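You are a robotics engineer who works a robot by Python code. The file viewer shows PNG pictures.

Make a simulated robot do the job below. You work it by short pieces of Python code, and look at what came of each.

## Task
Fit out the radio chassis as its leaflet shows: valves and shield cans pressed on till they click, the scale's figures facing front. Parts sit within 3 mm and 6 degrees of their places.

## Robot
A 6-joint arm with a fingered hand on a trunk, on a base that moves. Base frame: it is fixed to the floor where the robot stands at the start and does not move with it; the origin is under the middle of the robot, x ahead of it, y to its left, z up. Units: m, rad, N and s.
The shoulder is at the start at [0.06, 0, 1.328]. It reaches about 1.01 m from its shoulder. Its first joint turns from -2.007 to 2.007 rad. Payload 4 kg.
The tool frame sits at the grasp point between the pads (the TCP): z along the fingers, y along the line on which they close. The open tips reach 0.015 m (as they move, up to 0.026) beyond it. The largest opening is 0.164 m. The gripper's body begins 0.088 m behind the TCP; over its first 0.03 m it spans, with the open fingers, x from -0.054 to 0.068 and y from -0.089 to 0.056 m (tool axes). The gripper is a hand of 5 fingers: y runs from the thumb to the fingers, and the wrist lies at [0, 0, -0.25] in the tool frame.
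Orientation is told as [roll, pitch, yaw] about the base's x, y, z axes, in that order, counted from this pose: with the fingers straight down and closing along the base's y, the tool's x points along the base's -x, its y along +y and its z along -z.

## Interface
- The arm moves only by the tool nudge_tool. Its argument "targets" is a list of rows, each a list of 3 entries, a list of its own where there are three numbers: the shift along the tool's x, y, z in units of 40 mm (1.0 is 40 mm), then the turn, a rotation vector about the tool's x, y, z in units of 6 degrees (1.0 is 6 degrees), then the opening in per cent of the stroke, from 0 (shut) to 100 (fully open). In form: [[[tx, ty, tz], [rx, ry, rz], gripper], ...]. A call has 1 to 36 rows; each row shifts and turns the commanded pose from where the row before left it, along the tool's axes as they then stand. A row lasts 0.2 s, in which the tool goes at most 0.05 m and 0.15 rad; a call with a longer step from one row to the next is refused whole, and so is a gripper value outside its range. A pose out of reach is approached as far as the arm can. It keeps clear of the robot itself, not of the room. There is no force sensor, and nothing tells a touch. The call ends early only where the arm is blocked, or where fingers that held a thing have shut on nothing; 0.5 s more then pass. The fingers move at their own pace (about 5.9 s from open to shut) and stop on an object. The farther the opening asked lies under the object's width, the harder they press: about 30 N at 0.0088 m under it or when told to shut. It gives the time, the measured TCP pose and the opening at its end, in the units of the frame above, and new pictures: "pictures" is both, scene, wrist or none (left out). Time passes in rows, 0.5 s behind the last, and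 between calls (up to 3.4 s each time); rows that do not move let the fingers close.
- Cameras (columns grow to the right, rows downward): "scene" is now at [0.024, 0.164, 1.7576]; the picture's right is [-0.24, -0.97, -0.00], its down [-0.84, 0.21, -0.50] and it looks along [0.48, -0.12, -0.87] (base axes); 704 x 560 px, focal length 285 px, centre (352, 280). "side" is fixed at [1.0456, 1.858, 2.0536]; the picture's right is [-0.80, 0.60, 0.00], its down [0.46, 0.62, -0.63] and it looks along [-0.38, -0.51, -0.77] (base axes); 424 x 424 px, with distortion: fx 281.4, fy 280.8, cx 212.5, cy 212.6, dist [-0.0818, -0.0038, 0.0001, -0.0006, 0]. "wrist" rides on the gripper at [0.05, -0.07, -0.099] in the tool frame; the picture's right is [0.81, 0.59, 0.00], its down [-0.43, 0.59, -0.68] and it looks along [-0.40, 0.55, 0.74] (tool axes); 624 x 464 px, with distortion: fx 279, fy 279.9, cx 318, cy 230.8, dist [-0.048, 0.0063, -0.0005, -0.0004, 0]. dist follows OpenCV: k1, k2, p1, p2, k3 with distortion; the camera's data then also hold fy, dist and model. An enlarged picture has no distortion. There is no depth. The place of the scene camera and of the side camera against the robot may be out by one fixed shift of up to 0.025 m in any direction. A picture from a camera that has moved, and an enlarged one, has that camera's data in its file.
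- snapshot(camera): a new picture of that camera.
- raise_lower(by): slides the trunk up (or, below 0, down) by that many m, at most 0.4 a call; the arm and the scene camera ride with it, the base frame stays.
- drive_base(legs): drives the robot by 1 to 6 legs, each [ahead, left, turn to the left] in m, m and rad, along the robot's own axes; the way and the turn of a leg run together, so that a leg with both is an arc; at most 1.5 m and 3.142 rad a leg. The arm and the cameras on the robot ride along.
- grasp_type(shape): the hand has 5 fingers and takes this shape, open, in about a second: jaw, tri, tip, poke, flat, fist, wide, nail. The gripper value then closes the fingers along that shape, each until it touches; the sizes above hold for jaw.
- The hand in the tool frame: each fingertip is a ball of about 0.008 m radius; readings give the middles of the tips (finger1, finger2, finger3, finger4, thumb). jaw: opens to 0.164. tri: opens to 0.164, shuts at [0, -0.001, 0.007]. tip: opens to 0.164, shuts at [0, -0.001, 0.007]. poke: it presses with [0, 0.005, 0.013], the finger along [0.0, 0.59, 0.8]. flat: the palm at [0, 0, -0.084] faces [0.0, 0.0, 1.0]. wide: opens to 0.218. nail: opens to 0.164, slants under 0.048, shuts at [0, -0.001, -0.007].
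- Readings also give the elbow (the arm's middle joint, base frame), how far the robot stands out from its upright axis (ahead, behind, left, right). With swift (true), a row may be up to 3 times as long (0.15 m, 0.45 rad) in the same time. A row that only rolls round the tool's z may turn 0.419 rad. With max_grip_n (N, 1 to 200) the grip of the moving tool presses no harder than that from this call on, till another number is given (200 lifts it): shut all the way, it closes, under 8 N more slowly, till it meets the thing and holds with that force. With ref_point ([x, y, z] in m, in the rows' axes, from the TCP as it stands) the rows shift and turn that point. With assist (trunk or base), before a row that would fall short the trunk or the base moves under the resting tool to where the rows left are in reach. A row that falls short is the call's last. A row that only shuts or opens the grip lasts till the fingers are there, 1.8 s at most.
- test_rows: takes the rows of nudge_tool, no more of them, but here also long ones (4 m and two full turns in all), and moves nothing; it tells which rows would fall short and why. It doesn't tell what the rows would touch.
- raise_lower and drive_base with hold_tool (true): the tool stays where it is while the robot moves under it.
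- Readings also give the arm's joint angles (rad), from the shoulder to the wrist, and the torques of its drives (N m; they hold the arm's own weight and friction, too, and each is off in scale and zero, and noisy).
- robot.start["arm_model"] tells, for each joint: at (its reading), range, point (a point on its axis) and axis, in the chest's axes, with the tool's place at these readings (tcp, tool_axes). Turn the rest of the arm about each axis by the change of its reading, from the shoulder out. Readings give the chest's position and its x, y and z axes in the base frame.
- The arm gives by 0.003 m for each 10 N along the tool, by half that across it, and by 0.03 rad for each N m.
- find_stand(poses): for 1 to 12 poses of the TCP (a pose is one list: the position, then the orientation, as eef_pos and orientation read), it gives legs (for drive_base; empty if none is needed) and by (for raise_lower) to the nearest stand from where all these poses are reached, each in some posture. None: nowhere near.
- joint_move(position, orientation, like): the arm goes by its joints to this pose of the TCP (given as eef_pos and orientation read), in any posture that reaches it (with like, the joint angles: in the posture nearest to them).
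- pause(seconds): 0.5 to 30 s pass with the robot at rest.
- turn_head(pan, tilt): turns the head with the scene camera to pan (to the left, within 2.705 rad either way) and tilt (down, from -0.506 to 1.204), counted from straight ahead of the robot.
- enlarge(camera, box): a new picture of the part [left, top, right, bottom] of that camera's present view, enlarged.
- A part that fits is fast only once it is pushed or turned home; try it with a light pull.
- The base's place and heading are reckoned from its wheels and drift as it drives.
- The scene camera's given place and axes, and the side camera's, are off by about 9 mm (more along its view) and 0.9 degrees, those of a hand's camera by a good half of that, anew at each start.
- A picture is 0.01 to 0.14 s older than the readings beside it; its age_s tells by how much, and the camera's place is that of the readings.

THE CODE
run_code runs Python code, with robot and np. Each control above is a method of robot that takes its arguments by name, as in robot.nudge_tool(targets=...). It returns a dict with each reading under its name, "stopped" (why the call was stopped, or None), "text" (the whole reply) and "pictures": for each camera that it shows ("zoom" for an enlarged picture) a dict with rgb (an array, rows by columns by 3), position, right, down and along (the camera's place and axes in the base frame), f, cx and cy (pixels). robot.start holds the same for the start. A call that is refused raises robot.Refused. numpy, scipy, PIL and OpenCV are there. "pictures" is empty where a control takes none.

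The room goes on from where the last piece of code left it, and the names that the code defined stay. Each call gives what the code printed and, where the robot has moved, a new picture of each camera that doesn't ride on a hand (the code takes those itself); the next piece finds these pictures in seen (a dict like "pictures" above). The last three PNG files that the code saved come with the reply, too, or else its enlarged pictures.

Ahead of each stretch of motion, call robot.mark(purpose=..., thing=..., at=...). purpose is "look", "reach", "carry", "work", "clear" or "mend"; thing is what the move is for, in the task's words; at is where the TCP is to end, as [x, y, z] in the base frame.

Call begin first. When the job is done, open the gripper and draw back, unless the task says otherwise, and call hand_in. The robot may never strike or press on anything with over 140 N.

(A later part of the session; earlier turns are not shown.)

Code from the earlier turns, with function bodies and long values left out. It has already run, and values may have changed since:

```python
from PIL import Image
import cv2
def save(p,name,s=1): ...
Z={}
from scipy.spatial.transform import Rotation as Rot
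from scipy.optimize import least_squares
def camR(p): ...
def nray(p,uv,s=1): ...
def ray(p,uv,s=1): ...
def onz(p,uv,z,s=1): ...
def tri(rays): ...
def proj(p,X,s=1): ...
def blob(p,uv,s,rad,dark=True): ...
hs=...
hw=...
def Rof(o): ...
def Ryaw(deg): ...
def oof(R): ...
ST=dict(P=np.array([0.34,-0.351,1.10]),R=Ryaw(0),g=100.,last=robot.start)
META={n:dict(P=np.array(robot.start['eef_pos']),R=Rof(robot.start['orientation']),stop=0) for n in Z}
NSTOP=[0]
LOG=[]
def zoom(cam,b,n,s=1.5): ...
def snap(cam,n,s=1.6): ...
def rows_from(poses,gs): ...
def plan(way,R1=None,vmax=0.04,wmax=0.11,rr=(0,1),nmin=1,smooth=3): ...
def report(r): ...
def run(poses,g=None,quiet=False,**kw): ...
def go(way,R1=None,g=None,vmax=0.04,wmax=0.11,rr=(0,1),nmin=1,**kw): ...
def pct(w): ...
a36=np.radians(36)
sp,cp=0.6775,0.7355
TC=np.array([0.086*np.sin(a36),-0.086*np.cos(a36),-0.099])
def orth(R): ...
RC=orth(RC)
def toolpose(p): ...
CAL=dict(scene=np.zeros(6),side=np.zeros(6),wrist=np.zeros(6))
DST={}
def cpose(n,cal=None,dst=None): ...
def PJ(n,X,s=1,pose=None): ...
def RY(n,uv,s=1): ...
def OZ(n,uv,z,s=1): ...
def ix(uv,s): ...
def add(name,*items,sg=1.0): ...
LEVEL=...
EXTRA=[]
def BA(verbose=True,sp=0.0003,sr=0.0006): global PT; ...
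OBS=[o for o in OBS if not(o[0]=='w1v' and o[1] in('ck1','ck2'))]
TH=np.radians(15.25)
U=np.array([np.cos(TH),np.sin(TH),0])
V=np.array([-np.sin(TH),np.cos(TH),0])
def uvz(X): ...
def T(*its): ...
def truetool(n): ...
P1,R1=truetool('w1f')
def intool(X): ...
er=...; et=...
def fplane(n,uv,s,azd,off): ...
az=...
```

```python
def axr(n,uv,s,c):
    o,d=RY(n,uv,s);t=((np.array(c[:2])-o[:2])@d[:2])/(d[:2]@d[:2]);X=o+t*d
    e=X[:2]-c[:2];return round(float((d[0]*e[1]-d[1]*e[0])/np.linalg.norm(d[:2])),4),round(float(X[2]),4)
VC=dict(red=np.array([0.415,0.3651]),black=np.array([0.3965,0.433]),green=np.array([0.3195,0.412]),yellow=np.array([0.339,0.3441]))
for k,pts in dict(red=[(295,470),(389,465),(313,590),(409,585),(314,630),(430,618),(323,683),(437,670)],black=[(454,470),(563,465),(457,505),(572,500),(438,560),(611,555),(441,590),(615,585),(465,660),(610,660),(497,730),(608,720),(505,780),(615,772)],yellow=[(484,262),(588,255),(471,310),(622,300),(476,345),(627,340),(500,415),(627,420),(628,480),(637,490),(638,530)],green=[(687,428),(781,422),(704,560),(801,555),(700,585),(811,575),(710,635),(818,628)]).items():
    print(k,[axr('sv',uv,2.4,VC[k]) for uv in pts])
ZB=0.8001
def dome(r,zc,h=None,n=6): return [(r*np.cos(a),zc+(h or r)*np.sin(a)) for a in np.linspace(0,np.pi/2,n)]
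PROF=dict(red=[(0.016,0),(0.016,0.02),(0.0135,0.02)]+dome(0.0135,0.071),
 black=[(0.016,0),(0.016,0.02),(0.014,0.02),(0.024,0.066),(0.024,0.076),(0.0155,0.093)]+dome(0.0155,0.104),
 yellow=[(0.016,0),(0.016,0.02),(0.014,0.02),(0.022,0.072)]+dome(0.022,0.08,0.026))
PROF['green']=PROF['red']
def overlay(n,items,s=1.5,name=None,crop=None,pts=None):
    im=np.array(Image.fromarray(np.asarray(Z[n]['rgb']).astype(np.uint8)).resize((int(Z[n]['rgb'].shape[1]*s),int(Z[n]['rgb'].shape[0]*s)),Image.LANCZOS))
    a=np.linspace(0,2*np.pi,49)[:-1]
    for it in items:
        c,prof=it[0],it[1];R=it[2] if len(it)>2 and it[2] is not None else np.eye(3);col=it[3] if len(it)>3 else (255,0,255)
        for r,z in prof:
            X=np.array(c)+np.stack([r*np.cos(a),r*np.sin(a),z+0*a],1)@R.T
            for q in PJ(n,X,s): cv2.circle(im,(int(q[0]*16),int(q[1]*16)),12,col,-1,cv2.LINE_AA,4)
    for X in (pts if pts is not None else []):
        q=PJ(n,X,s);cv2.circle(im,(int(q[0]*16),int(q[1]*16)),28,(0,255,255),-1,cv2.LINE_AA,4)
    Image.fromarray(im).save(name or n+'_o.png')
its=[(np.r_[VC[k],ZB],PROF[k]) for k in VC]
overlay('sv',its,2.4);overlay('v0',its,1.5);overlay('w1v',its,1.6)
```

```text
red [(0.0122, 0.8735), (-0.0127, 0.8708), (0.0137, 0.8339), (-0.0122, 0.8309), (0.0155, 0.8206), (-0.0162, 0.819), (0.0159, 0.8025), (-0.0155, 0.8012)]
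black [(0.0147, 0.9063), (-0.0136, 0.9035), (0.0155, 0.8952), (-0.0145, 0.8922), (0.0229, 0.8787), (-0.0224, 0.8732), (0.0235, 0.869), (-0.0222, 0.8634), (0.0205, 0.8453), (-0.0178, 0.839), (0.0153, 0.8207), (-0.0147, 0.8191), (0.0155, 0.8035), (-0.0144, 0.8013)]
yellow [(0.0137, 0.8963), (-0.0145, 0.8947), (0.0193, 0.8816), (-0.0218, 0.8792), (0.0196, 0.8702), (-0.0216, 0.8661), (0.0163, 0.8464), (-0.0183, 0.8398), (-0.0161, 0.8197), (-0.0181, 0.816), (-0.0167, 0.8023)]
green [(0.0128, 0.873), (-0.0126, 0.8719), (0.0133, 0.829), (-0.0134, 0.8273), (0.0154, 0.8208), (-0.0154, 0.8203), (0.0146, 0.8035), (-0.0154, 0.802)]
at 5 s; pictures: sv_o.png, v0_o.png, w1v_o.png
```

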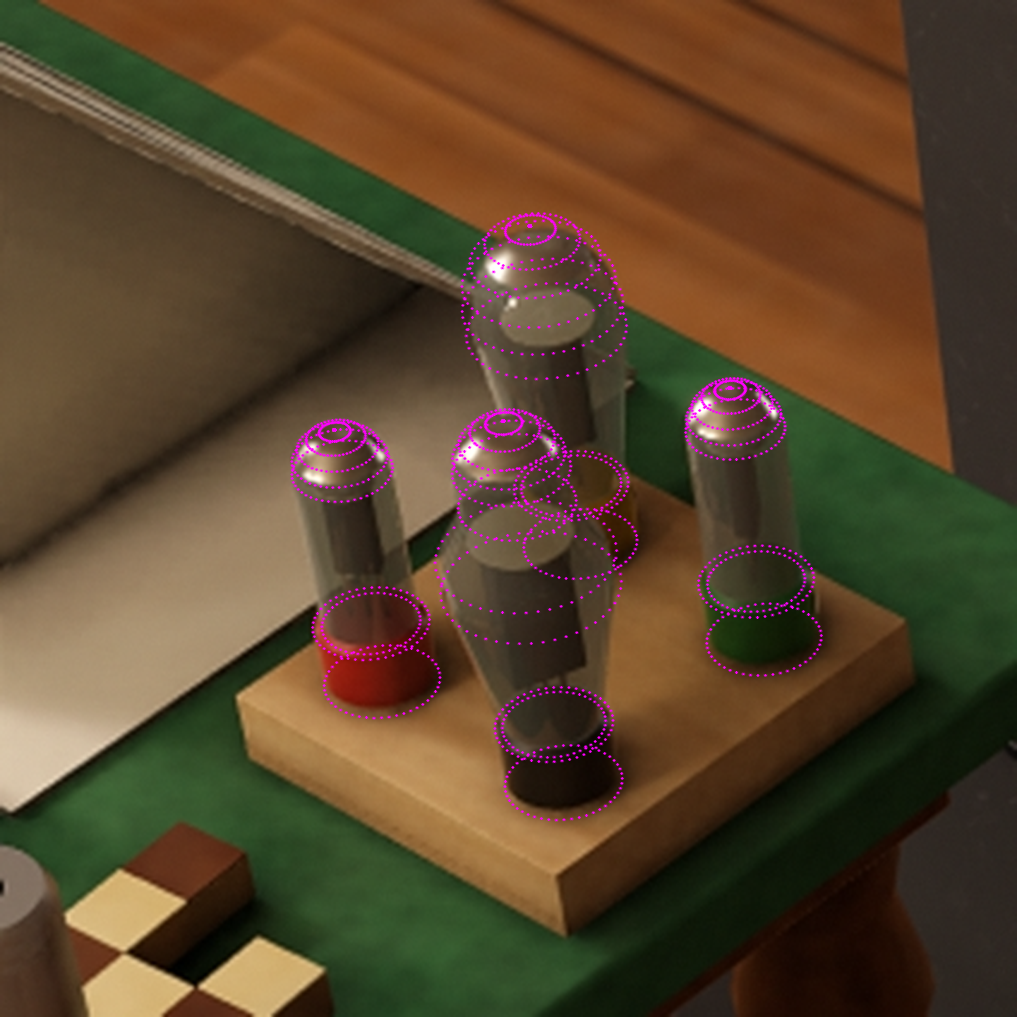

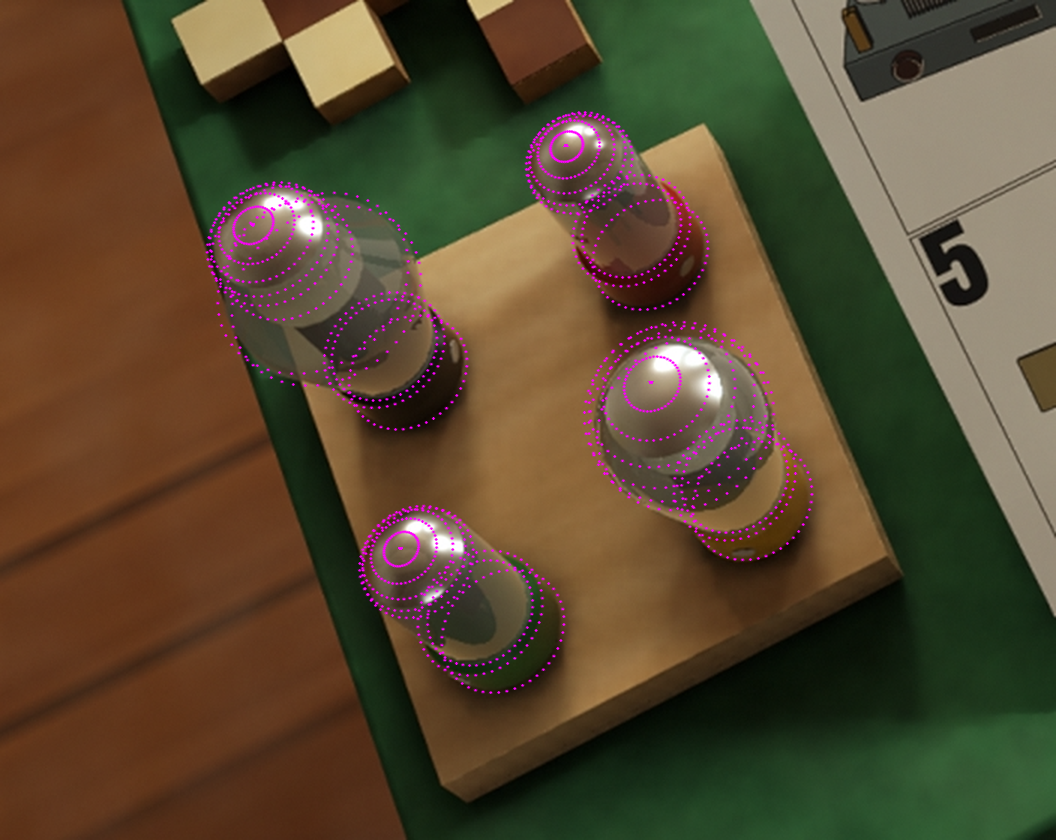

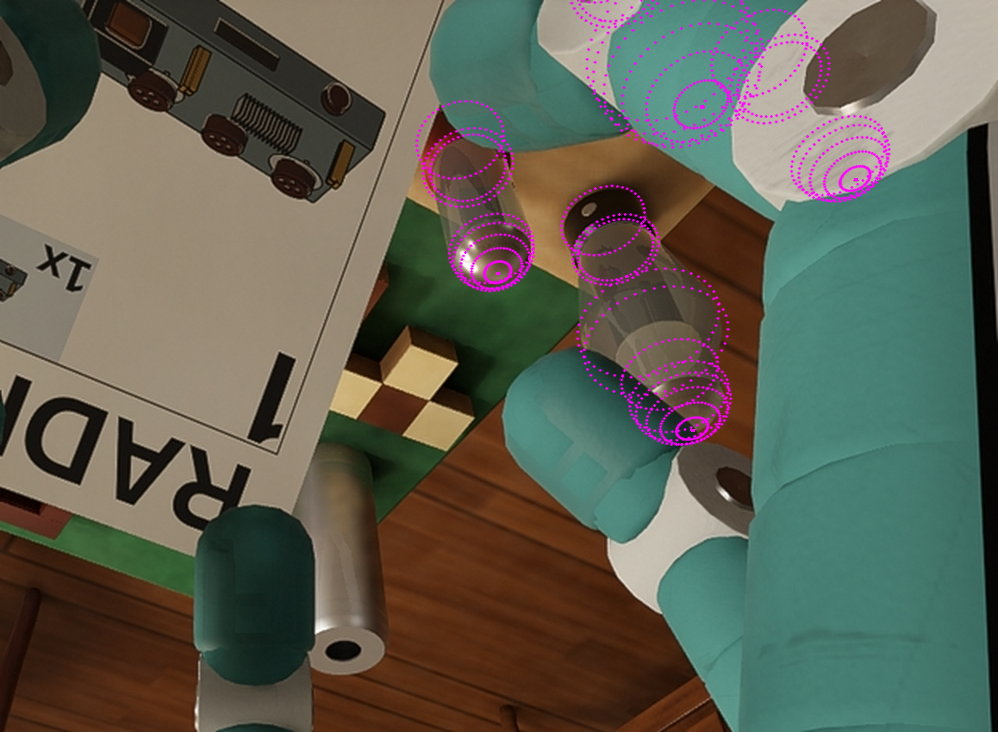

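```python
PROF=dict(red=[(0.015,0.001),(0.015,0.02),(0.013,0.02)]+dome(0.013,0.069),
 black=[(0.015,0.001),(0.015,0.02),(0.0135,0.02),(0.023,0.066),(0.023,0.075),(0.015,0.091)]+dome(0.0147,0.101),
 yellow=[(0.015,0.001),(0.015,0.02),(0.0135,0.02),(0.021,0.070)]+dome(0.021,0.078,0.024))
PROF['green']=PROF['red']
from scipy.optimize import fsolve
FL=np.array([0.050,0.034,0.0225]);FAZ=np.radians([-18,54,126,198,270])
def finger(rt,zt=0.007):
    def fk(q):
        a=np.array([q[0],q[0]-q[1],q[0]-1.65*q[1]])
        return np.array([0.045,-0.088])+np.r_[[[0,0]],np.cumsum(np.stack([FL*np.sin(a),FL*np.cos(a)],1),0)]
    q=least_squares(lambda q:fk(q)[-1]-[rt,zt],[0.3,0.7],gtol=1e-14).x;return fk(q)
print(finger(0.0435),finger(0.021),finger(0.025))
_H={}
def handpts(w):
    w=round(w,4)
    if w in _H: return _H[w]
    F=finger(w/2+0.008);pts=[];lab=[]
    for az,nm in zip(FAZ,['f1','f2','f3','f4','th']):
        for k,(ra,rb) in enumerate([(0.011,0.0105),(0.0105,0.009),(0.009,0.008)]):
            for t in np.linspace(0,1,9):
                r,z=F[k]*(1-t)+F[k+1]*t;pts.append([r*np.cos(az),r*np.sin(az),z,ra*(1-t)+rb*t+(0.001 if nm=='th' and k<2 else 0)]);lab.append(f'{nm}.{k}')
    for az in np.radians(np.arange(0,360,9)):
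        for r,z in [(0.044,-0.097),(0.042,-0.11),(0.035,-0.125),(0.027,-0.14),(0.025,-0.17),(0.033,-0.2)]:
            pts.append([r*np.cos(az),r*np.sin(az),z,0.012]);lab.append('palm')
    pts.append([*TC[:2],-0.103,0.021]);lab.append('cam');pts.append([*(TC[:2]*1.05),-0.115,0.018]);lab.append('cam');pts.append([*(TC[:2]*0.7),-0.115,0.012]);lab.append('cam')
    _H[w]=(np.array(pts),lab);return _H[w]
def d_rev(X,c,prof):
    q=np.stack([np.hypot(X[:,0]-c[0],X[:,1]-c[1]),X[:,2]-c[2]],1);pr=np.array(prof);D=np.full(len(X),9.)
    for a,b in zip(pr[:-1],pr[1:]):
        t=np.clip(((q-a)@(b-a))/((b-a)@(b-a)+1e-15),0,1);D=np.minimum(D,np.linalg.norm(q-a-t[:,None]*(b-a),axis=1))
    ins=(q[:,0]<np.interp(q[:,1],pr[:,1],pr[:,0],left=0,right=0))
    return np.where(ins,-D,D)
def d_box(X,c,axes,half):
    q=np.abs((X-c)@np.array(axes).T)-half;return np.linalg.norm(np.maximum(q,0),axis=1)+np.minimum(q.max(1),0)
def d_leaf(X):
    a=PT['LTL']-PT['LTR'];b=(PT['LTL']+PT['LTR']-PT['LBL']-PT['LBR'])/2;c=(PT['LTL']+PT['LTR']+PT['LBL']+PT['LBR'])/4
    la,lb=np.linalg.norm(a),np.linalg.norm(b);a=a/la;b=b/lb;n=np.cross(b,a)
    return d_box(X,c-n*0.0015,[a,b,n],np.array([la/2,lb/2,0.0015]))
CANP=[(0.021,0),(0.021,0.102),(0.017,0.106),(0,0.106)]
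WORLD={k:(np.r_[VC[k],ZB],PROF[k]) for k in VC}
WORLD['canL']=(np.r_[PT['canL'][:2],0.78],CANP);WORLD['canR']=(np.r_[PT['canR'][:2],0.78],CANP)
def clear(P,R,w,skip=()):
    H,lab=handpts(w);X=P+H[:,:3]@R.T;out={}
    d=d_leaf(X)-H[:,3];out['leaf']=(round(d.min()*1000,1),lab[d.argmin()])
    for k,(c,pr) in WORLD.items():
        if k in skip: continue
        d=d_rev(X,c,pr)-H[:,3]
        if d.min()<0.015: out[k]=(round(d.min()*1000,1),lab[d.argmin()])
    return {k:(float(v[0]),v[1]) for k,v in out.items()}
for y in range(-110,30,4):
    print(y,clear(np.r_[VC['red'],0.873],Ryaw(y),0.034,['red']),'| socket',y-32,clear(np.r_[PT['sc0'][:2],0.910],Ryaw(y-32),0.032))
```

```text
[[ 0.045  -0.088 ]
 [ 0.0667 -0.043 ]
 [ 0.0582 -0.0101]
 [ 0.0435  0.007 ]] [[ 0.045  -0.088 ]
 [ 0.0526 -0.0386]
 [ 0.0378 -0.008 ]
 [ 0.021   0.007 ]] [[ 0.045  -0.088 ]
 [ 0.0556 -0.0391]
 [ 0.0417 -0.0081]
 [ 0.025   0.007 ]]
-110 {'leaf': (5.7, 'f3.0'), 'black': (0.8, 'f1.1')} | socket -142 {'leaf': (9.1, 'th.1')}
-106 {'leaf': (6.5, 'palm'), 'black': (-2.1, 'f1.1')} | socket -138 {'leaf': (7.8, 'f1.0')}
-102 {'leaf': (6.7, 'palm'), 'black': (-4.4, 'f1.1'), 'yellow': (13.6, 'th.1')} | socket -134 {'leaf': (5.0, 'f1.0')}
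-98 {'leaf': (6.5, 'palm'), 'black': (-6.0, 'f1.1'), 'yellow': (11.1, 'th.1')} | socket -130 {'leaf': (2.3, 'f1.0')}
-94 {'leaf': (5.3, 'f4.0'), 'black': (-6.8, 'f1.1'), 'yellow': (8.9, 'th.1')} | socket -126 {'leaf': (-0.4, 'f1.0')}
-90 {'leaf': (3.2, 'f4.0'), 'black': (-6.6, 'f1.1'), 'yellow': (6.9, 'th.1')} | socket -122 {'leaf': (-2.5, 'f1.0')}
-86 {'leaf': (1.7, 'f4.0'), 'black': (-5.5, 'f1.1'), 'yellow': (5.3, 'th.1')} | socket -118 {'leaf': (-4.3, 'f1.0')}
-82 {'leaf': (0.7, 'f4.0'), 'black': (-3.6, 'f1.1'), 'yellow': (4.1, 'th.1')} | socket -114 {'leaf': (-5.1, 'f1.0')}
-78 {'leaf': (0.1, 'f4.0'), 'black': (-1.0, 'f1.1'), 'yellow': (3.3, 'th.1')} | socket -110 {'leaf': (-4.4, 'f1.1')}
-74 {'leaf': (-0.5, 'f4.0'), 'black': (2.0, 'f1.1'), 'yellow': (3.1, 'th.1')} | socket -106 {'leaf': (-3.5, 'f1.1')}
-70 {'leaf': (-0.7, 'f4.0'), 'black': (5.1, 'f1.1'), 'yellow': (3.5, 'th.1')} | socket -102 {'leaf': (-2.6, 'f1.1')}
-66 {'leaf': (-0.5, 'f4.0'), 'black': (7.3, 'f1.1'), 'yellow': (4.4, 'th.1')} | socket -98 {'leaf': (-1.5, 'f1.1')}
-62 {'leaf': (-0.4, 'f4.0'), 'black': (9.6, 'f1.1'), 'yellow': (5.8, 'th.1')} | socket -94 {'leaf': (-0.1, 'f1.1')}
-58 {'leaf': (0.3, 'f4.0'), 'black': (12.1, 'f1.1'), 'yellow': (7.4, 'th.1')} | socket -90 {'leaf': (1.4, 'f1.1')}
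-54 {'leaf': (0.9, 'f4.0'), 'black': (11.2, 'f2.1'), 'yellow': (9.4, 'th.1')} | socket -86 {'leaf': (2.9, 'f1.1')}
-50 {'leaf': (1.9, 'f4.0'), 'black': (8.7, 'f2.1'), 'yellow': (11.8, 'th.1')} | socket -82 {'leaf': (4.6, 'f1.1')}
-46 {'leaf': (2.9, 'f4.0'), 'black': (6.4, 'f2.1'), 'yellow': (14.4, 'th.1')} | socket -78 {'leaf': (6.3, 'f1.1')}
-42 {'leaf': (4.4, 'f4.0'), 'black': (4.0, 'f2.1')} | socket -74 {'leaf': (8.2, 'f1.1')}
-38 {'leaf': (5.7, 'f4.0'), 'black': (0.8, 'f2.1')} | socket -70 {'leaf': (10.1, 'f1.1')}
-34 {'leaf': (6.5, 'palm'), 'black': (-2.1, 'f2.1')} | socket -66 {'leaf': (7.8, 'f2.0')}
-30 {'leaf': (6.7, 'palm'), 'black': (-4.4, 'f2.1'), 'yellow': (14.6, 'f1.1')} | socket -62 {'leaf': (5.0, 'f2.0')}
-26 {'leaf': (6.5, 'palm'), 'black': (-6.0, 'f2.1'), 'yellow': (12.1, 'f1.1')} | socket -58 {'leaf': (2.3, 'f2.0')}
-22 {'leaf': (4.3, 'th.0'), 'black': (-6.8, 'f2.1'), 'yellow': (9.9, 'f1.1')} | socket -54 {'leaf': (-0.4, 'f2.0')}
-18 {'leaf': (2.2, 'th.0'), 'black': (-6.6, 'f2.1'), 'yellow': (7.9, 'f1.1')} | socket -50 {'leaf': (-2.5, 'f2.0')}
-14 {'leaf': (0.7, 'th.0'), 'black': (-5.5, 'f2.1'), 'yellow': (6.3, 'f1.1')} | socket -46 {'leaf': (-4.3, 'f2.0')}
-10 {'leaf': (-0.3, 'th.0'), 'black': (-3.6, 'f2.1'), 'yellow': (5.1, 'f1.1')} | socket -42 {'leaf': (-5.1, 'f2.0')}
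-6 {'leaf': (-0.9, 'th.0'), 'black': (-1.0, 'f2.1'), 'yellow': (4.3, 'f1.1')} | socket -38 {'leaf': (-4.4, 'f2.1')}
-2 {'leaf': (-1.5, 'th.0'), 'black': (2.0, 'f2.1'), 'yellow': (4.1, 'f1.1')} | socket -34 {'leaf': (-3.5, 'f2.1')}
2 {'leaf': (-1.7, 'th.0'), 'black': (5.1, 'f2.1'), 'yellow': (4.5, 'f1.1')} | socket -30 {'leaf': (-2.6, 'f2.1')}
6 {'leaf': (-1.5, 'th.0'), 'black': (7.3, 'f2.1'), 'yellow': (5.4, 'f1.1')} | socket -26 {'leaf': (-1.5, 'f2.1')}
10 {'leaf': (-1.4, 'th.0'), 'black': (9.6, 'f2.1'), 'yellow': (6.8, 'f1.1')} | socket -22 {'leaf': (-0.1, 'f2.1')}
14 {'leaf': (-0.7, 'th.0'), 'black': (12.1, 'f2.1'), 'yellow': (8.4, 'f1.1')} | socket -18 {'leaf': (1.4, 'f2.1')}
18 {'leaf': (-0.1, 'th.0'), 'black': (11.2, 'f3.1'), 'yellow': (10.4, 'f1.1')} | socket -14 {'leaf': (2.9, 'f2.1')}
22 {'leaf': (0.9, 'th.0'), 'black': (8.7, 'f3.1'), 'yellow': (12.8, 'f1.1')} | socket -10 {'leaf': (4.6, 'f2.1')}
26 {'leaf': (1.9, 'th.0'), 'black': (6.4, 'f3.1')} | socket -6 {'leaf': (6.3, 'f2.1')}
at 5 s; pictures: none, as the robot has not moved
```

```python
c=np.r_[VC['red'],0]
for z in [0.99,0.97,0.95,0.94,0.93,0.92,0.91,0.90,0.895,0.89,0.885,0.88,0.873]:
    best=[]
    for du in np.arange(-0.006,0.0181,0.002):
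        for dv in np.arange(-0.002,0.0181,0.002):
          for y in(-43,-40,-36,-32):
            cl=clear(c+U*du+V*dv+[0,0,z],Ryaw(y),0.034);best.append((min(v[0] for v in cl.values())-50*np.hypot(du,dv),round(du,3),round(dv,3),y,cl))
    print(z,max(best,key=lambda b:b[0])[1:],'\n     -43:',max([b for b in best if b[3]==-43],key=lambda b:b[0])[1:],'\n     straight',clear(c+[0,0,z],Ryaw(-43),0.034),clear(c+[0,0,z],Ryaw(-43),0.025,['red']))
```

```text
0.99 (np.float64(-0.006), np.float64(0.018), -43, {'leaf': (39.6, 'f4.1')}) 
     -43: (np.float64(-0.006), np.float64(0.018), -43, {'leaf': (39.6, 'f4.1')}) 
     straight {'leaf': (24.1, 'f4.1')} {'leaf': (27.2, 'f4.1')}
0.97 (np.float64(-0.006), np.float64(0.018), -43, {'leaf': (30.9, 'f4.1')}) 
     -43: (np.float64(-0.006), np.float64(0.018), -43, {'leaf': (30.9, 'f4.1')}) 
     straight {'leaf': (14.2, 'f4.1')} {'leaf': (17.7, 'f4.1')}
0.95 (np.float64(-0.006), np.float64(0.018), -43, {'leaf': (22.2, 'f4.1')}) 
     -43: (np.float64(-0.006), np.float64(0.018), -43, {'leaf': (22.2, 'f4.1')}) 
     straight {'leaf': (5.5, 'f4.1')} {'leaf': (8.5, 'f4.1')}
0.94 (np.float64(-0.006), np.float64(0.018), -32, {'leaf': (18.2, 'f4.0')}) 
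     -43: (np.float64(-0.006), np.float64(0.018), -43, {'leaf': (18.0, 'f4.0')}) 
     straight {'leaf': (1.2, 'f4.1')} {'leaf': (3.9, 'f4.1')}
0.93 (np.float64(0.018), np.float64(0.018), -32, {'leaf': (19.3, 'f4.0')}) 
     -43: (np.float64(-0.002), np.float64(0.018), -43, {'leaf': (14.1, 'f4.0'), 'black': (14.4, 'f2.2')}) 
     straight {'leaf': (-3.2, 'f4.0')} {'leaf': (-0.3, 'f4.0')}
0.92 (np.float64(0.018), np.float64(0.018), -36, {'leaf': (19.0, 'f4.0')}) 
     -43: (np.float64(0.014), np.float64(0.018), -43, {'leaf': (15.3, 'f4.0')}) 
     straight {'leaf': (-4.5, 'f4.0')} {'leaf': (-1.2, 'f4.0')}
0.91 (np.float64(0.016), np.float64(0.014), -43, {'leaf': (13.7, 'f4.0'), 'red': (13.5, 'th.2'), 'black': (13.6, 'f1.2')}) 
     -43: (np.float64(0.016), np.float64(0.014), -43, {'leaf': (13.7, 'f4.0'), 'red': (13.5, 'th.2'), 'black': (13.6, 'f1.2')}) 
     straight {'leaf': (-2.9, 'f4.0')} {'leaf': (-0.1, 'f4.0')}
0.9 (np.float64(0.006), np.float64(0.008), -43, {'leaf': (7.8, 'f4.0'), 'red': (7.8, 'th.2'), 'black': (9.4, 'f2.1')}) 
     -43: (np.float64(0.006), np.float64(0.008), -43, {'leaf': (7.8, 'f4.0'), 'red': (7.8, 'th.2'), 'black': (9.4, 'f2.1')}) 
     straight {'leaf': (-0.8, 'f4.0'), 'red': (13.7, 'f1.2'), 'black': (12.2, 'f2.1')} {'leaf': (1.2, 'f4.0'), 'black': (14.7, 'f2.1')}
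0.895 (np.float64(0.002), np.float64(0.006), -43, {'leaf': (6.0, 'f4.0'), 'red': (6.6, 'f4.2'), 'black': (7.1, 'f2.1')}) 
     -43: (np.float64(0.002), np.float64(0.006), -43, {'leaf': (6.0, 'f4.0'), 'red': (6.6, 'f4.2'), 'black': (7.1, 'f2.1')}) 
     straight {'leaf': (-0.1, 'f4.0'), 'red': (10.3, 'f1.2'), 'black': (10.6, 'f2.1')} {'leaf': (1.8, 'f4.0'), 'black': (12.9, 'f2.1')}
0.89 (np.float64(0.004), np.float64(0.0), -32, {'leaf': (6.1, 'f4.0'), 'red': (4.7, 'f1.2'), 'black': (4.8, 'f2.1')}) 
     -43: (np.float64(0.002), np.float64(0.004), -43, {'leaf': (5.0, 'f4.0'), 'red': (4.5, 'th.2'), 'black': (7.3, 'f2.1')}) 
     straight {'leaf': (0.8, 'f4.0'), 'red': (7.7, 'f1.2'), 'black': (9.2, 'f2.1')} {'leaf': (2.4, 'f4.0'), 'black': (11.2, 'f2.1')}
0.885 (np.float64(0.002), np.float64(0.0), -36, {'leaf': (4.8, 'f4.0'), 'red': (4.0, 'f1.2'), 'black': (4.3, 'f2.1')}) 
     -43: (np.float64(0.0), np.float64(0.002), -43, {'leaf': (3.8, 'f4.0'), 'red': (3.8, 'f4.2'), 'black': (6.3, 'f2.1')}) 
     straight {'leaf': (1.8, 'f4.0'), 'red': (5.5, 'f1.2'), 'black': (7.9, 'f2.1')} {'leaf': (3.0, 'f4.0'), 'black': (9.6, 'f2.1')}
0.88 (np.float64(0.0), np.float64(0.0), -40, {'leaf': (3.7, 'f4.0'), 'red': (4.5, 'f1.2'), 'black': (4.3, 'f2.1')}) 
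     -43: (np.float64(0.0), np.float64(0.0), -43, {'leaf': (2.7, 'f4.0'), 'red': (4.5, 'f1.2'), 'black': (6.6, 'f2.1')}) 
     straight {'leaf': (2.7, 'f4.0'), 'red': (4.5, 'f1.2'), 'black': (6.6, 'f2.1')} {'leaf': (3.7, 'f4.0'), 'black': (8.1, 'f2.1')}
0.873 (np.float64(0.0), np.float64(0.0), -43, {'leaf': (4.0, 'f4.0'), 'red': (4.0, 'f1.2'), 'black': (4.9, 'f2.1')}) 
     -43: (np.float64(0.0), np.float64(0.0), -43, {'leaf': (4.0, 'f4.0'), 'red': (4.0, 'f1.2'), 'black': (4.9, 'f2.1')}) 
     straight {'leaf': (4.0, 'f4.0'), 'red': (4.0, 'f1.2'), 'black': (4.9, 'f2.1')} {'leaf': (4.5, 'f4.0'), 'black': (6.2, 'f2.0')}
at 5 s; pictures: none, as the robot has not moved
```

```python
def sync(n=None,s=0):
    n=n or f'ws{NSTOP[0]}';p=snap('wrist',n,s);P,R=toolpose(p)
    print('  true',P,np.degrees(oof(R)).round(2),'err mm',((P-ST['P'])*1000).round(1),'deg',np.degrees(Rot.from_matrix(R@ST['R'].T).as_rotvec()).round(2))
    LOG[-1].update(Pt=P,Rt=R)
    ST['P'],ST['R']=P,R;return P,R
def peek(n=None,s=0):
    n=n or f'ws{NSTOP[0]}';p=snap('wrist',n,s);P,R=toolpose(p)
    print('  true',P,np.degrees(oof(R)).round(2),'err mm',((P-ST['P'])*1000).round(1),'deg',np.degrees(Rot.from_matrix(R@ST['R'].T).as_rotvec()).round(2))
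    LOG[-1].update(Pt=P,Rt=R)
    return P,R
def chk(ps,w,skip=(),held=None):
    worst={};prev=(ST['P'],ST['R'])
    for P,R in ps:
        for t in(0.33,0.66,1):
            Q=prev[0]*(1-t)+P*t;Rq=prev[1]@Rot.from_rotvec(Rot.from_matrix(prev[1].T@R).as_rotvec()*t).as_matrix()
            cl=clear(Q,Rq,w,skip)
            if held:
                X=Q+np.outer(np.linspace(0,held[0]-held[1]*0.5,8),Rq[:,2]);cl['held-leaf']=(round(float(d_leaf(X).min()-held[1])*1000,1),'')
                for k,(c,pr) in WORLD.items():
                    d=d_rev(X,c,pr).min()-held[1]
                    if k not in skip and d<0.03: cl['held-'+k]=(round(float(d)*1000,1),'')
            for k,v in cl.items():
                if k not in worst or v[0]<worst[k][0]: worst[k]=(*v,Q.round(3).tolist())
        prev=(P,R)
    print('rows',len(ps),worst);print(robot.test_rows(targets=rows_from(ps,[ST['g']]*len(ps)))['text'].split('\n')[0])
    return min(v[0] for v in worst.values())
sync()
c=np.r_[VC['red'],0]
ps=plan([(0.405,0.395,1.07),c+U*0.004+V*0.020+[0,0,0.96]],Ryaw(-41),vmax=0.03)
m=min(chk(ps,0.05),chk(ps[:6],0.07))
if m>10:
    r=run(ps,pct(0.034));sync('w2',1.6);print(r['fingertips'])
    zoom('wrist',[230,130,410,310],'w2f',1.6);zoom('wrist',[190,20,470,240],'w2a',1.6)
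```

```text
true [0.3886 0.2202 1.0731] [-0.02 -0.03 -9.18] err mm [-1.4  0.2 -1.9] deg [-0.03 -0.03 -0.18]
rows 12 {'leaf': (18.8, 'f4.1', [0.414, 0.385, 0.96])}
every row is in reach
rows 6 {'leaf': (67.3, 'f4.2', [0.401, 0.349, 1.067])}
every row is in reach
t 7.5 stopped None pos [0.4128, 0.3844, 0.9617] cmd [0.4136 0.3854 0.96  ] ori(deg) [  0.06  -0.29 -40.62] cmd [ -0.   0. -41.] w 0.0328
  tq [0.19, -20.53, -0.08, -4.78, 0.0, -0.15, 0.05] q [-0.827, 0.808, 0.0, 1.806, -0.005, 0.524, -0.03] chest [0.0012, 0.0033, 1.3264]
  true [0.4139 0.3844 0.9603] [ -0.08  -0.18 -40.64] err mm [ 0.3 -1.1  0.3] deg [-0.18 -0.09  0.36]
[[0.0232, -0.0084, 0.0063], [0.015, 0.0194, 0.0071], [-0.0149, 0.0205, 0.0069], [-0.0237, -0.0077, 0.0074], [-0.0004, -0.0251, 0.0068]]
at 8 s; pictures: scene, side, w2.png, w2f.png, w2a.png
```

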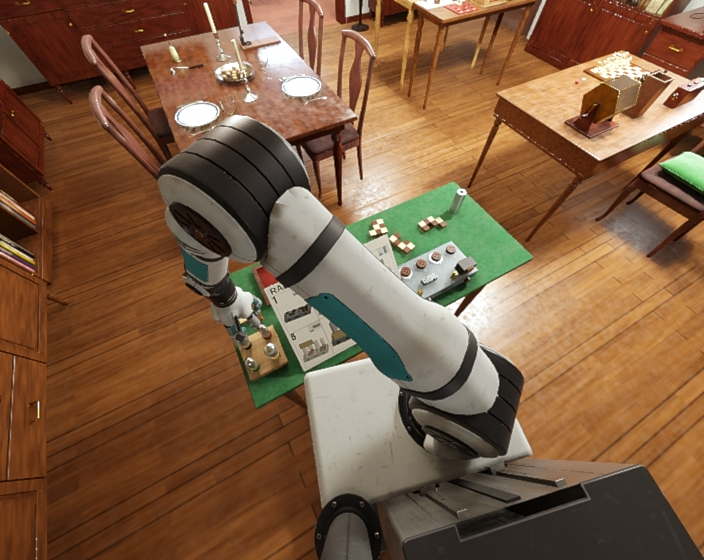

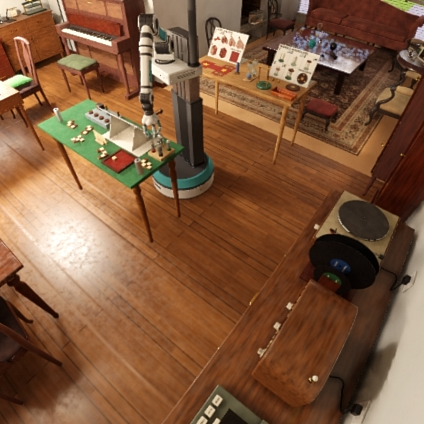

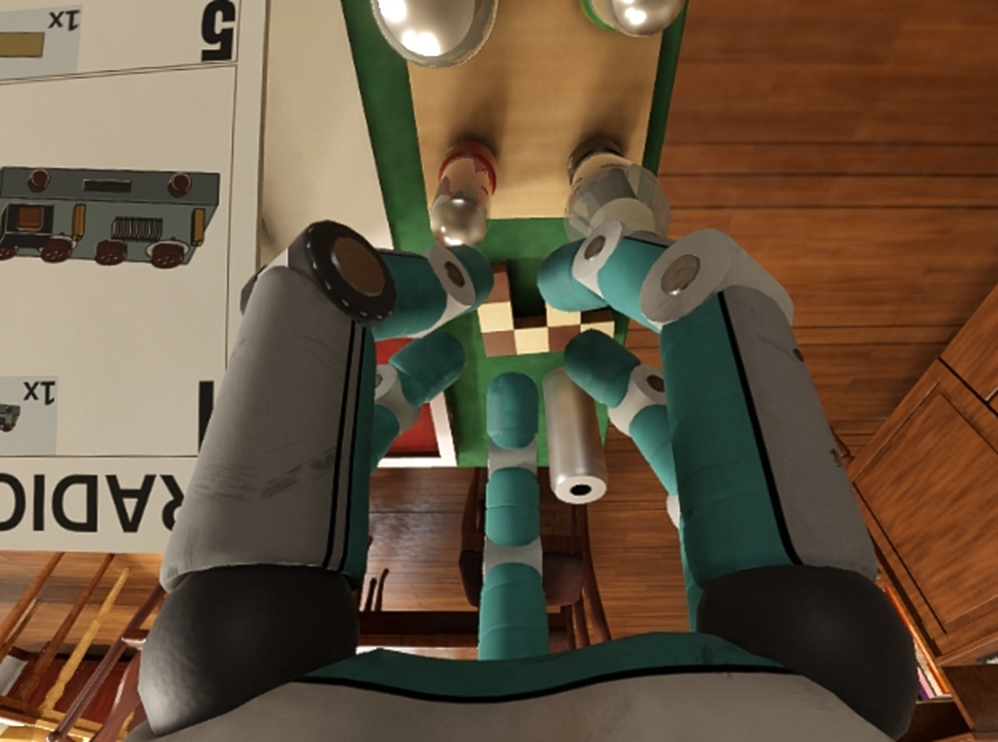

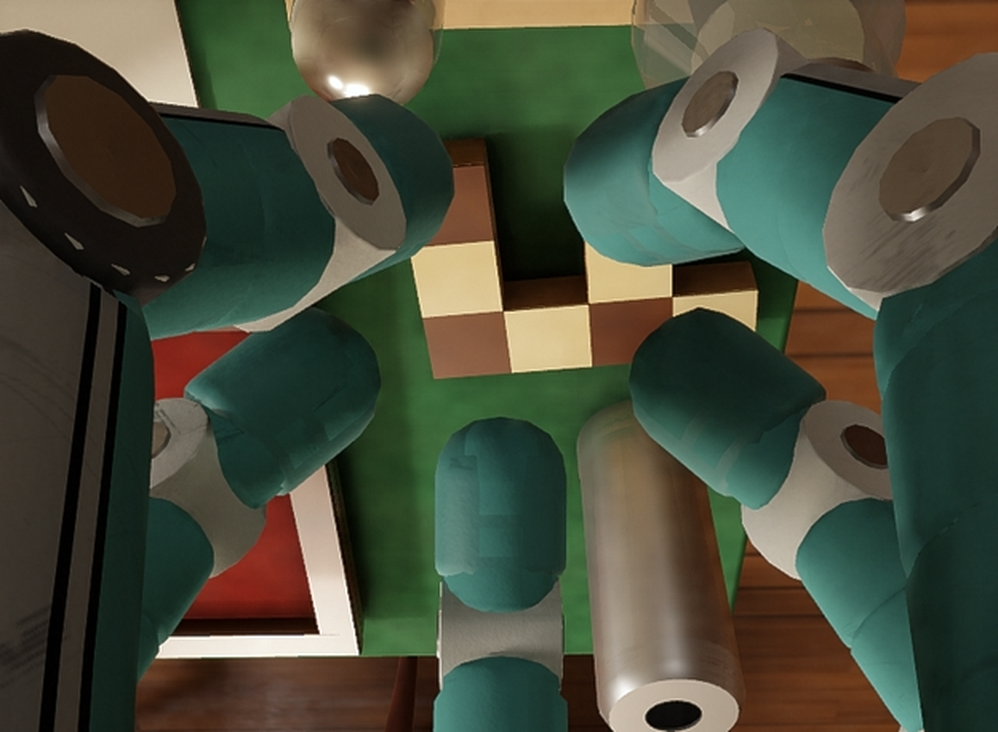

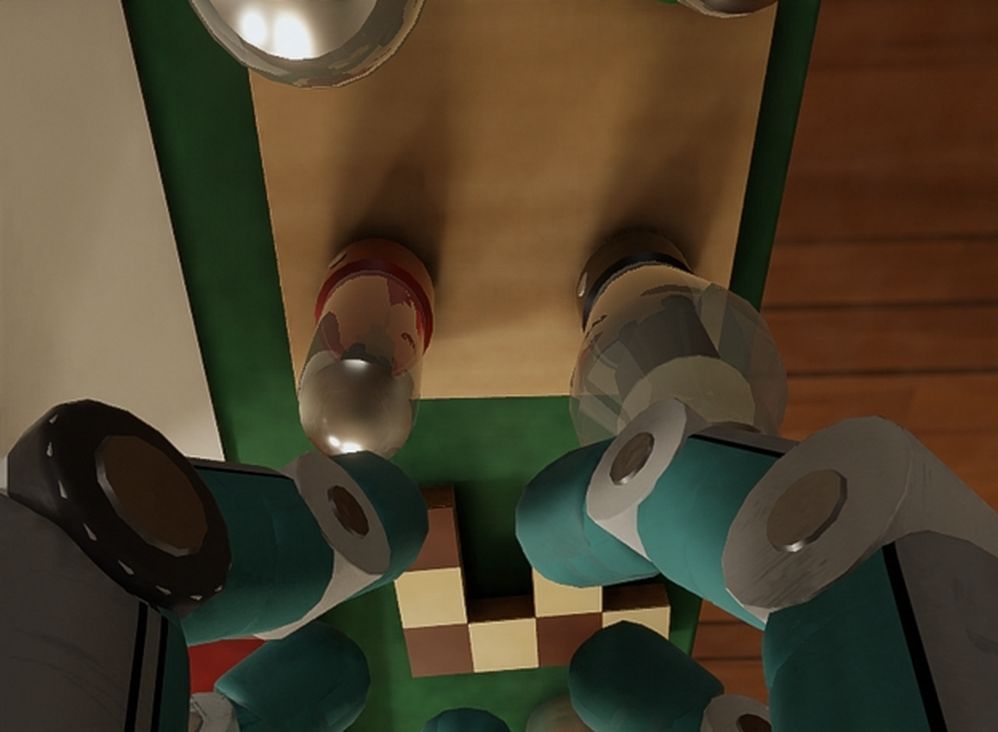

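```python
add('ck1',('w2f',(673,297),1.6));add('ck4',('w2f',(758,290),1.6));add('ck5',('w2f',(588,304),1.6),('w1v',(384,383),1.6))
add('ck6',('w2f',(487,165),1.6),('v0',(515,85),1.5));add('ck7',('w2f',(495,241),1.6),('v0',(479,19),1.5))
LEVEL[-1]+=['ck5','ck6','ck7']
add('canL',('w2f',(673,715),1.6));add('dotK',('w2a',(583,286),1.6));add('dotR',('w2a',(337,259),1.6),('v0',(686,267),1.5))
TIPS=[('w2f',0.0248,0.0069,{4:[(374,94),(405,108),(430,125),(446,148),(454,180),(448,210),(432,238)],0:[(606,113),(577,142),(564,178),(566,205),(582,235),(605,256),(640,266)],1:[(700,307),(668,318),(641,343),(629,375),(634,410)],2:[(436,470),(450,437),(475,421),(501,417),(530,422),(553,440),(566,470)],3:[(312,307),(345,318),(370,344),(381,378),(374,408)]}),
('w1v',0.0431,0.0062,{0:[(455,0),(435,30),(430,75),(445,115),(475,145)],1:[(581,348),(535,362),(508,390),(504,425),(513,458)],2:[(196,540),(215,516),(250,505),(285,512),(309,535)]}),
('w1f',0.0431,0.0062,{3:[(333,274),(355,280),(367,298),(361,322)],4:[(372,90),(398,102),(413,128),(408,160)]}),
('w0s',0.090,0.007,{2:[(597,545),(625,510),(670,484),(720,478),(770,492),(810,520),(830,555)]})]
TD=[];TCN=[];TF=[]
for n,r_,z_,dd in TIPS:
    for f,uvs in dd.items():
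        for uv in uvs:
            d=nray(Z[n],(np.array(uv)+0.5)/(1.5 if n=='w0s' else 1.6));TD.append(d/np.linalg.norm(d));TCN.append([r_*np.cos(FAZ[f]),r_*np.sin(FAZ[f]),z_]);TF.append(f)
TD,TCN,TF=np.array(TD),np.array(TCN),np.array(TF)
def tipd(c):
    o=TC+RC@c[:3];D=TD@(RC@Rot.from_rotvec(c[3:]).as_matrix()).T
    return np.linalg.norm(np.cross(TCN-o,D),axis=1)
def tipres(cal,X,idx):
    d=tipd(cal['wrist']);return (d-d.mean())/0.0006
BA(1);print((tipd(CAL['wrist'])*1000).round(1))
EXTRA[:]=[tipres];BA(2);print((tipd(CAL['wrist'])*1000).round(1))
for k in ['sc0','sc2','d0','canL','blkBR','LTL','LBL','dotR','dotK','ck1']: print(k,PT[k])
```

```text
scene [ 0.0088  0.0014  0.0383  0.0093 -0.0096 -0.0103] +- [0.0029 0.0041 0.0039 0.0036 0.002  0.0015]
side [-0.0028 -0.0011  0.0213  0.0012  0.008  -0.0054] +- [0.0064 0.0084 0.0096 0.0047 0.0039 0.0025]
wrist [-0.0051  0.0005 -0.0028  0.0019  0.005  -0.0075] +- [0.0019 0.0029 0.003  0.0026 0.0024 0.0022]
c1 22 0.12 []; w0c 21 0.18 []; valv 2 1.07 []; s2 10 0.66 []; w1v 7 0.73 []; canR 1 0.3 []; sc 1 1.15 []; w0 1 1.15 []; v0 11 0.31 []; sv 2 0.58 []; w1a 4 0.56 []; leaf 2 0.43 []; w0l 6 0.31 []; hand_c1 1 0.22 []; lab 1 0.09 []; w0s 1 0.02 []; l2 3 0.14 []; w1b 5 0.34 []; l5 2 0.39 []; w2f 6 0.34 []; w2a 2 0.32 []; 
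[11.4  9.6  8.5  7.4  6.2  5.4  5.6 11.4 11.5 11.3 10.8  9.8  8.9  7.7 10.3 10.3 10.4 10.3 10.  11.8 11.4 10.3  9.   8.   7.   6.3 10.4  8.5  6.4
  5.3  5.2 11.9 11.7 10.8  9.6  8.6 10.1 10.6 11.1 10.6 10.5 11.9 11.3  9.7  8.5  7.4 10.5  8.1  5.6  4.8 11.3  9.1  6.7  5.3 11.4 10.7  9.6  8.6
  7.6  7.3  7. ]
scene [ 0.0035  0.0062  0.0417  0.0134 -0.0082 -0.0084] +- [0.0018 0.0028 0.0013 0.0031 0.0017 0.0012]
side [-0.0012 -0.0029  0.0236 -0.0015  0.0065 -0.0034] +- [0.0061 0.0079 0.009  0.0045 0.0038 0.0024]
wrist [-0.0019  0.0011  0.0012 -0.0001  0.0014 -0.0081] +- [0.0003 0.0004 0.0007 0.0021 0.0018 0.0019]
c1 22 0.15 []; w0c 21 0.22 []; valv 2 1.23 []; s2 10 0.64 []; w1v 7 0.62 []; canR 1 0.22 []; sc 1 0.87 []; w0 1 1.34 []; v0 11 0.4 []; sv 2 0.43 []; w1a 4 0.53 []; leaf 2 0.5 []; w0l 6 0.4 []; hand_c1 1 0.24 []; lab 1 0.16 []; w0s 1 0.02 []; l2 3 0.19 []; w1b 5 0.36 []; l5 2 0.37 []; w2f 6 0.54 []; w2a 2 0.57 []; 
('scene', 0) [-0.      0.      0.     -0.0001 -0.0001 -0.0001]
('scene', 1) [ 0.     -0.      0.      0.0001  0.0001  0.    ]
('wrist', 0) [ 0.0001 -0.0001  0.      0.0001  0.0002  0.0002]
('wrist', 1) [-0.0004  0.0003  0.0001 -0.0004 -0.0005 -0.0002]
('wrist', 2) [ 0.0001 -0.0002 -0.0002  0.0003  0.0002  0.    ]
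[9.2 8.6 8.7 8.8 8.8 8.6 8.6 8.6 8.5 8.6 8.5 8.4 8.5 8.6 9.1 8.4 8.  8.  8.2 8.9 8.6 8.1 7.8 8.  8.3 8.6 8.7 8.3 8.1 8.3 8.4 8.8 8.9 8.7 8.6 8.8 9.1
 8.8 9.2 9.  9.3 9.2 9.1 8.7 9.  9.2 8.5 8.5 8.4 7.9 8.9 8.9 9.  9.1 8.9 8.7 8.5 8.4 8.6 9.1 9.2]
sc0 [ 0.5389 -0.1601  0.8369]
sc2 [ 0.5757 -0.2951  0.837 ]
d0 [ 0.5117 -0.1674  0.8225]
canL [0.5875 0.4772 0.8854]
blkBR [0.4565 0.3429 0.7992]
LTL [0.4822 0.3167 0.9986]
LBL [0.2821 0.261  0.7832]
dotR [0.4098 0.349  0.8126]
dotK [0.4015 0.4129 0.8107]
ck1 [0.5138 0.4613 0.7925]
at 8 s; pictures: none, as the robot has not moved
```

```python
VOBS=dict(red=[('v0',(577,160),1.5),('sv',(341,466),2.4),('w1v',(492,250),1.6)],black=[('v0',(274,242),1.5),('sv',(508,470),2.4)],green=[('v0',(415,560),1.5),('sv',(734,423),2.4)],yellow=[('v0',(667,403),1.5),('sv',(537,270),2.4)])
def upd():
    global ZB,ZT,ZS
    ZB=np.mean([PT[k][2] for k in('blkBR','blkFL','blkFR')]);ZT=ZB-0.02;ZS=PT['h00'][2]
upd()
for k in VC:
    X,e=T(*VOBS[k]);VC[k]=X[:2];print(k,X,e);WORLD[k]=(np.r_[VC[k],ZB],PROF[k])
for k in('canL','canR'): WORLD[k]=(np.r_[PT[k][:2],ZT],CANP)
def zat(cam,X,half,n,s=1.6):
    snap(cam,'_t',0);q=PJ('_t',X);H,W=Z['_t']['rgb'].shape[:2];hw_=half*W/H
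    cx=np.clip(q[0],hw_,W-hw_);cy=np.clip(q[1],half,H-half)
    return zoom(cam,[cx-hw_,cy-half,cx+hw_,cy+half],n,s)
zat('wrist',np.r_[VC['red'],0.845],45,'w2r')
overlay('w2r',[WORLD['red']],1.6)
zat('side',np.r_[VC['red'],0.94],25,'s2r',2.4)
print(np.degrees(np.arctan2(*(PT['dotR'][:2]-VC['red'])[::-1])),np.linalg.norm(PT['dotR'][:2]-VC['red']))
```

```text
red [0.4206 0.3614 0.8716] [0.0006, 0.0001, 0.0006]
black [0.4028 0.4289 0.9031] [0.0001, 0.0001]
green [0.3254 0.4081 0.8717] [0.0, 0.0]
yellow [0.3442 0.3401 0.8899] [0.0004, 0.0004]
-131.22451101261487 0.0164883510108361
at 8 s; pictures: w2r.png, w2r_o.png, s2r.png
```

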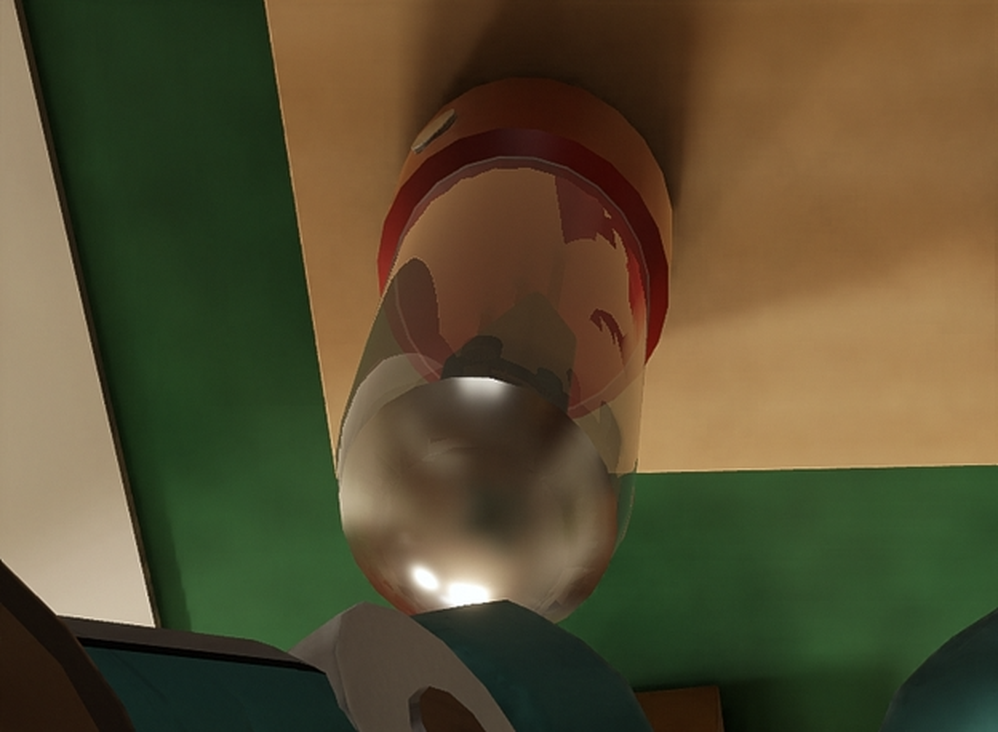

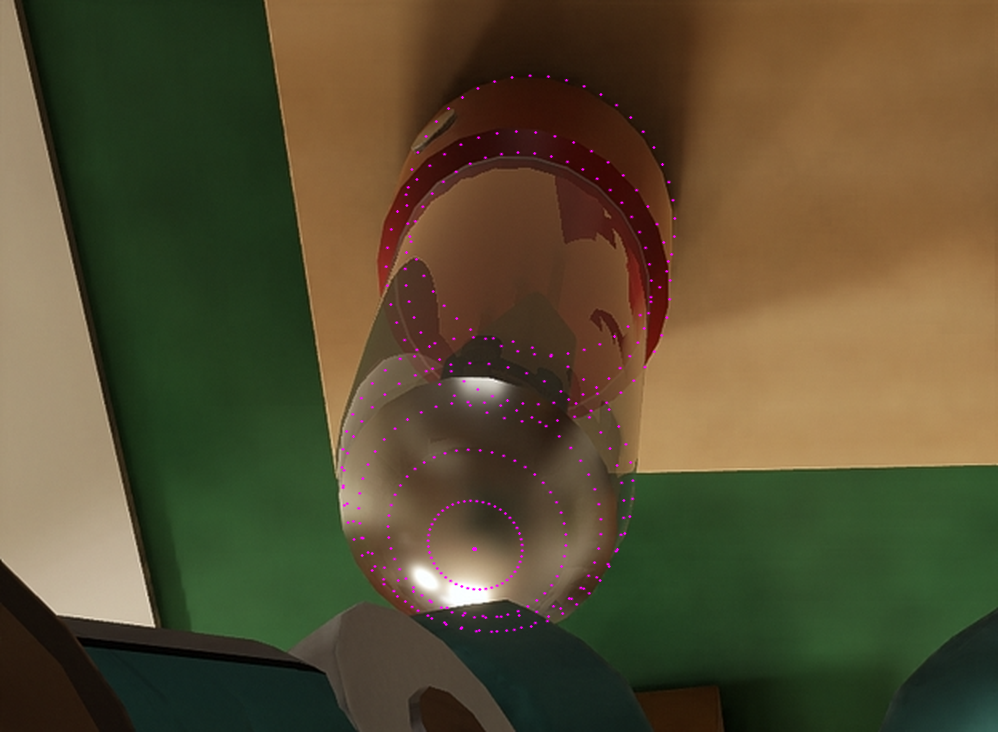

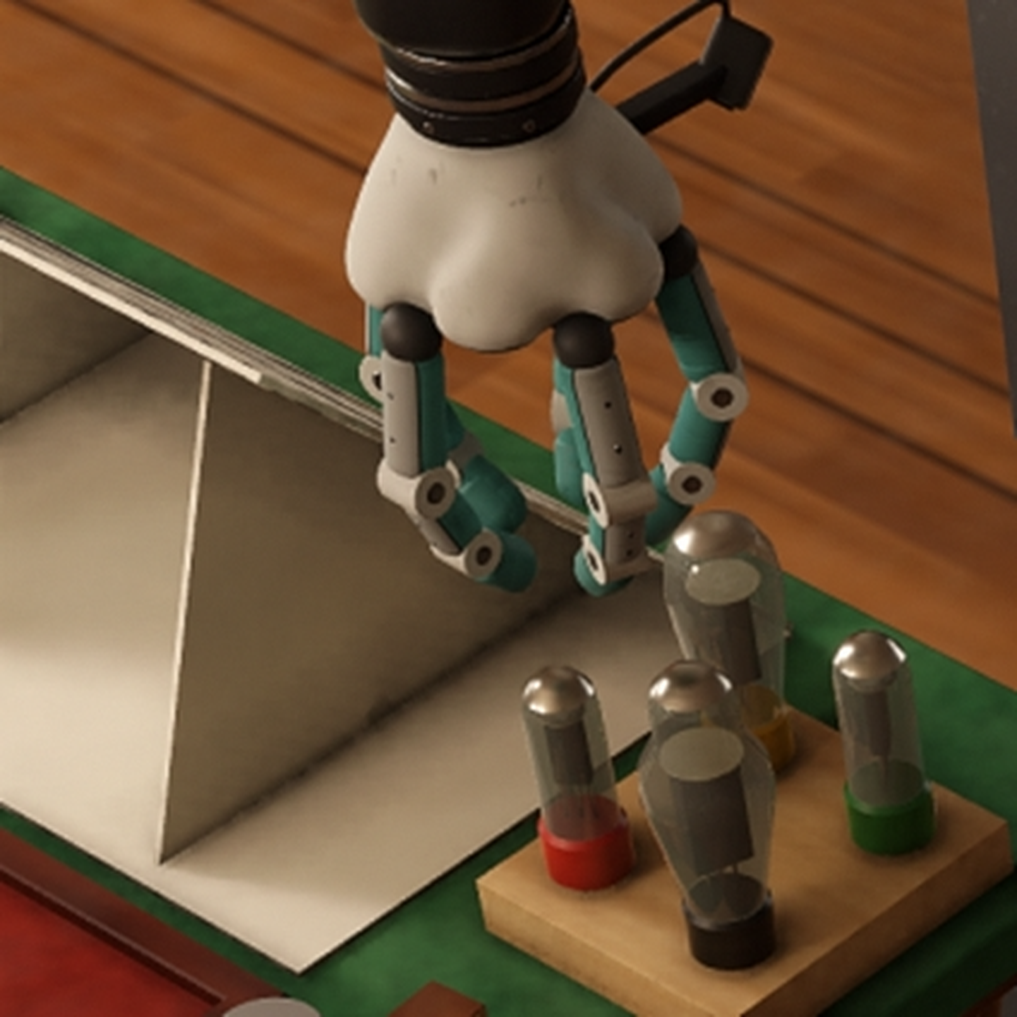

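```python
c=np.r_[VC['red'],ZB]
def at(c,du,dv,z): return c+U*du+V*dv+np.array([0,0,z])
ps=plan([at(c,0.008,0.018,0.125),at(c,0.009,0.013,0.108),at(c,0.003,0.005,0.094),at(c,0,0.0008,0.084),at(c,0,0,0.0705)],Ryaw(-43),vmax=0.009,smooth=1)
m=chk(ps,0.034)
if m>2.5:
    robot.mark(purpose='reach',thing='red valve',at=ps[-1][0].tolist())
    r=run(ps);sync('w3',0)
    zoom('wrist',[215,105,425,275],'w3r',0);overlay('w3r',[WORLD['red']],1.6)
    zat('side',np.r_[VC['red'],0.90],25,'s3r',2.4)
```

```text
rows 14 {'leaf': (3.0, 'f4.0', [0.421, 0.363, 0.883]), 'black': (3.3, 'f2.1', [0.421, 0.361, 0.87]), 'red': (3.7, 'f4.2', [0.421, 0.362, 0.878])}
every row is in reach
t 10.6 stopped None pos [0.4199, 0.3628, 0.8711] cmd [0.4206 0.3614 0.8697] ori(deg) [  0.17   0.34 -43.09] cmd [  0.   0. -43.] w 0.0328
  tq [0.53, -20.82, -0.2, -3.73, 0.04, -0.11, 0.0] q [-0.785, 1.009, 0.0, 1.749, 0.019, 0.379, -0.051] chest [0.0014, 0.0033, 1.3264]
  true [0.421  0.3629 0.869 ] [  0.18   0.21 -43.12] err mm [ 0.4  1.5 -0.7] deg [ 0.28  0.04 -0.12]
at 11 s; pictures: scene, side, w3r_o.png, s3r.png
```

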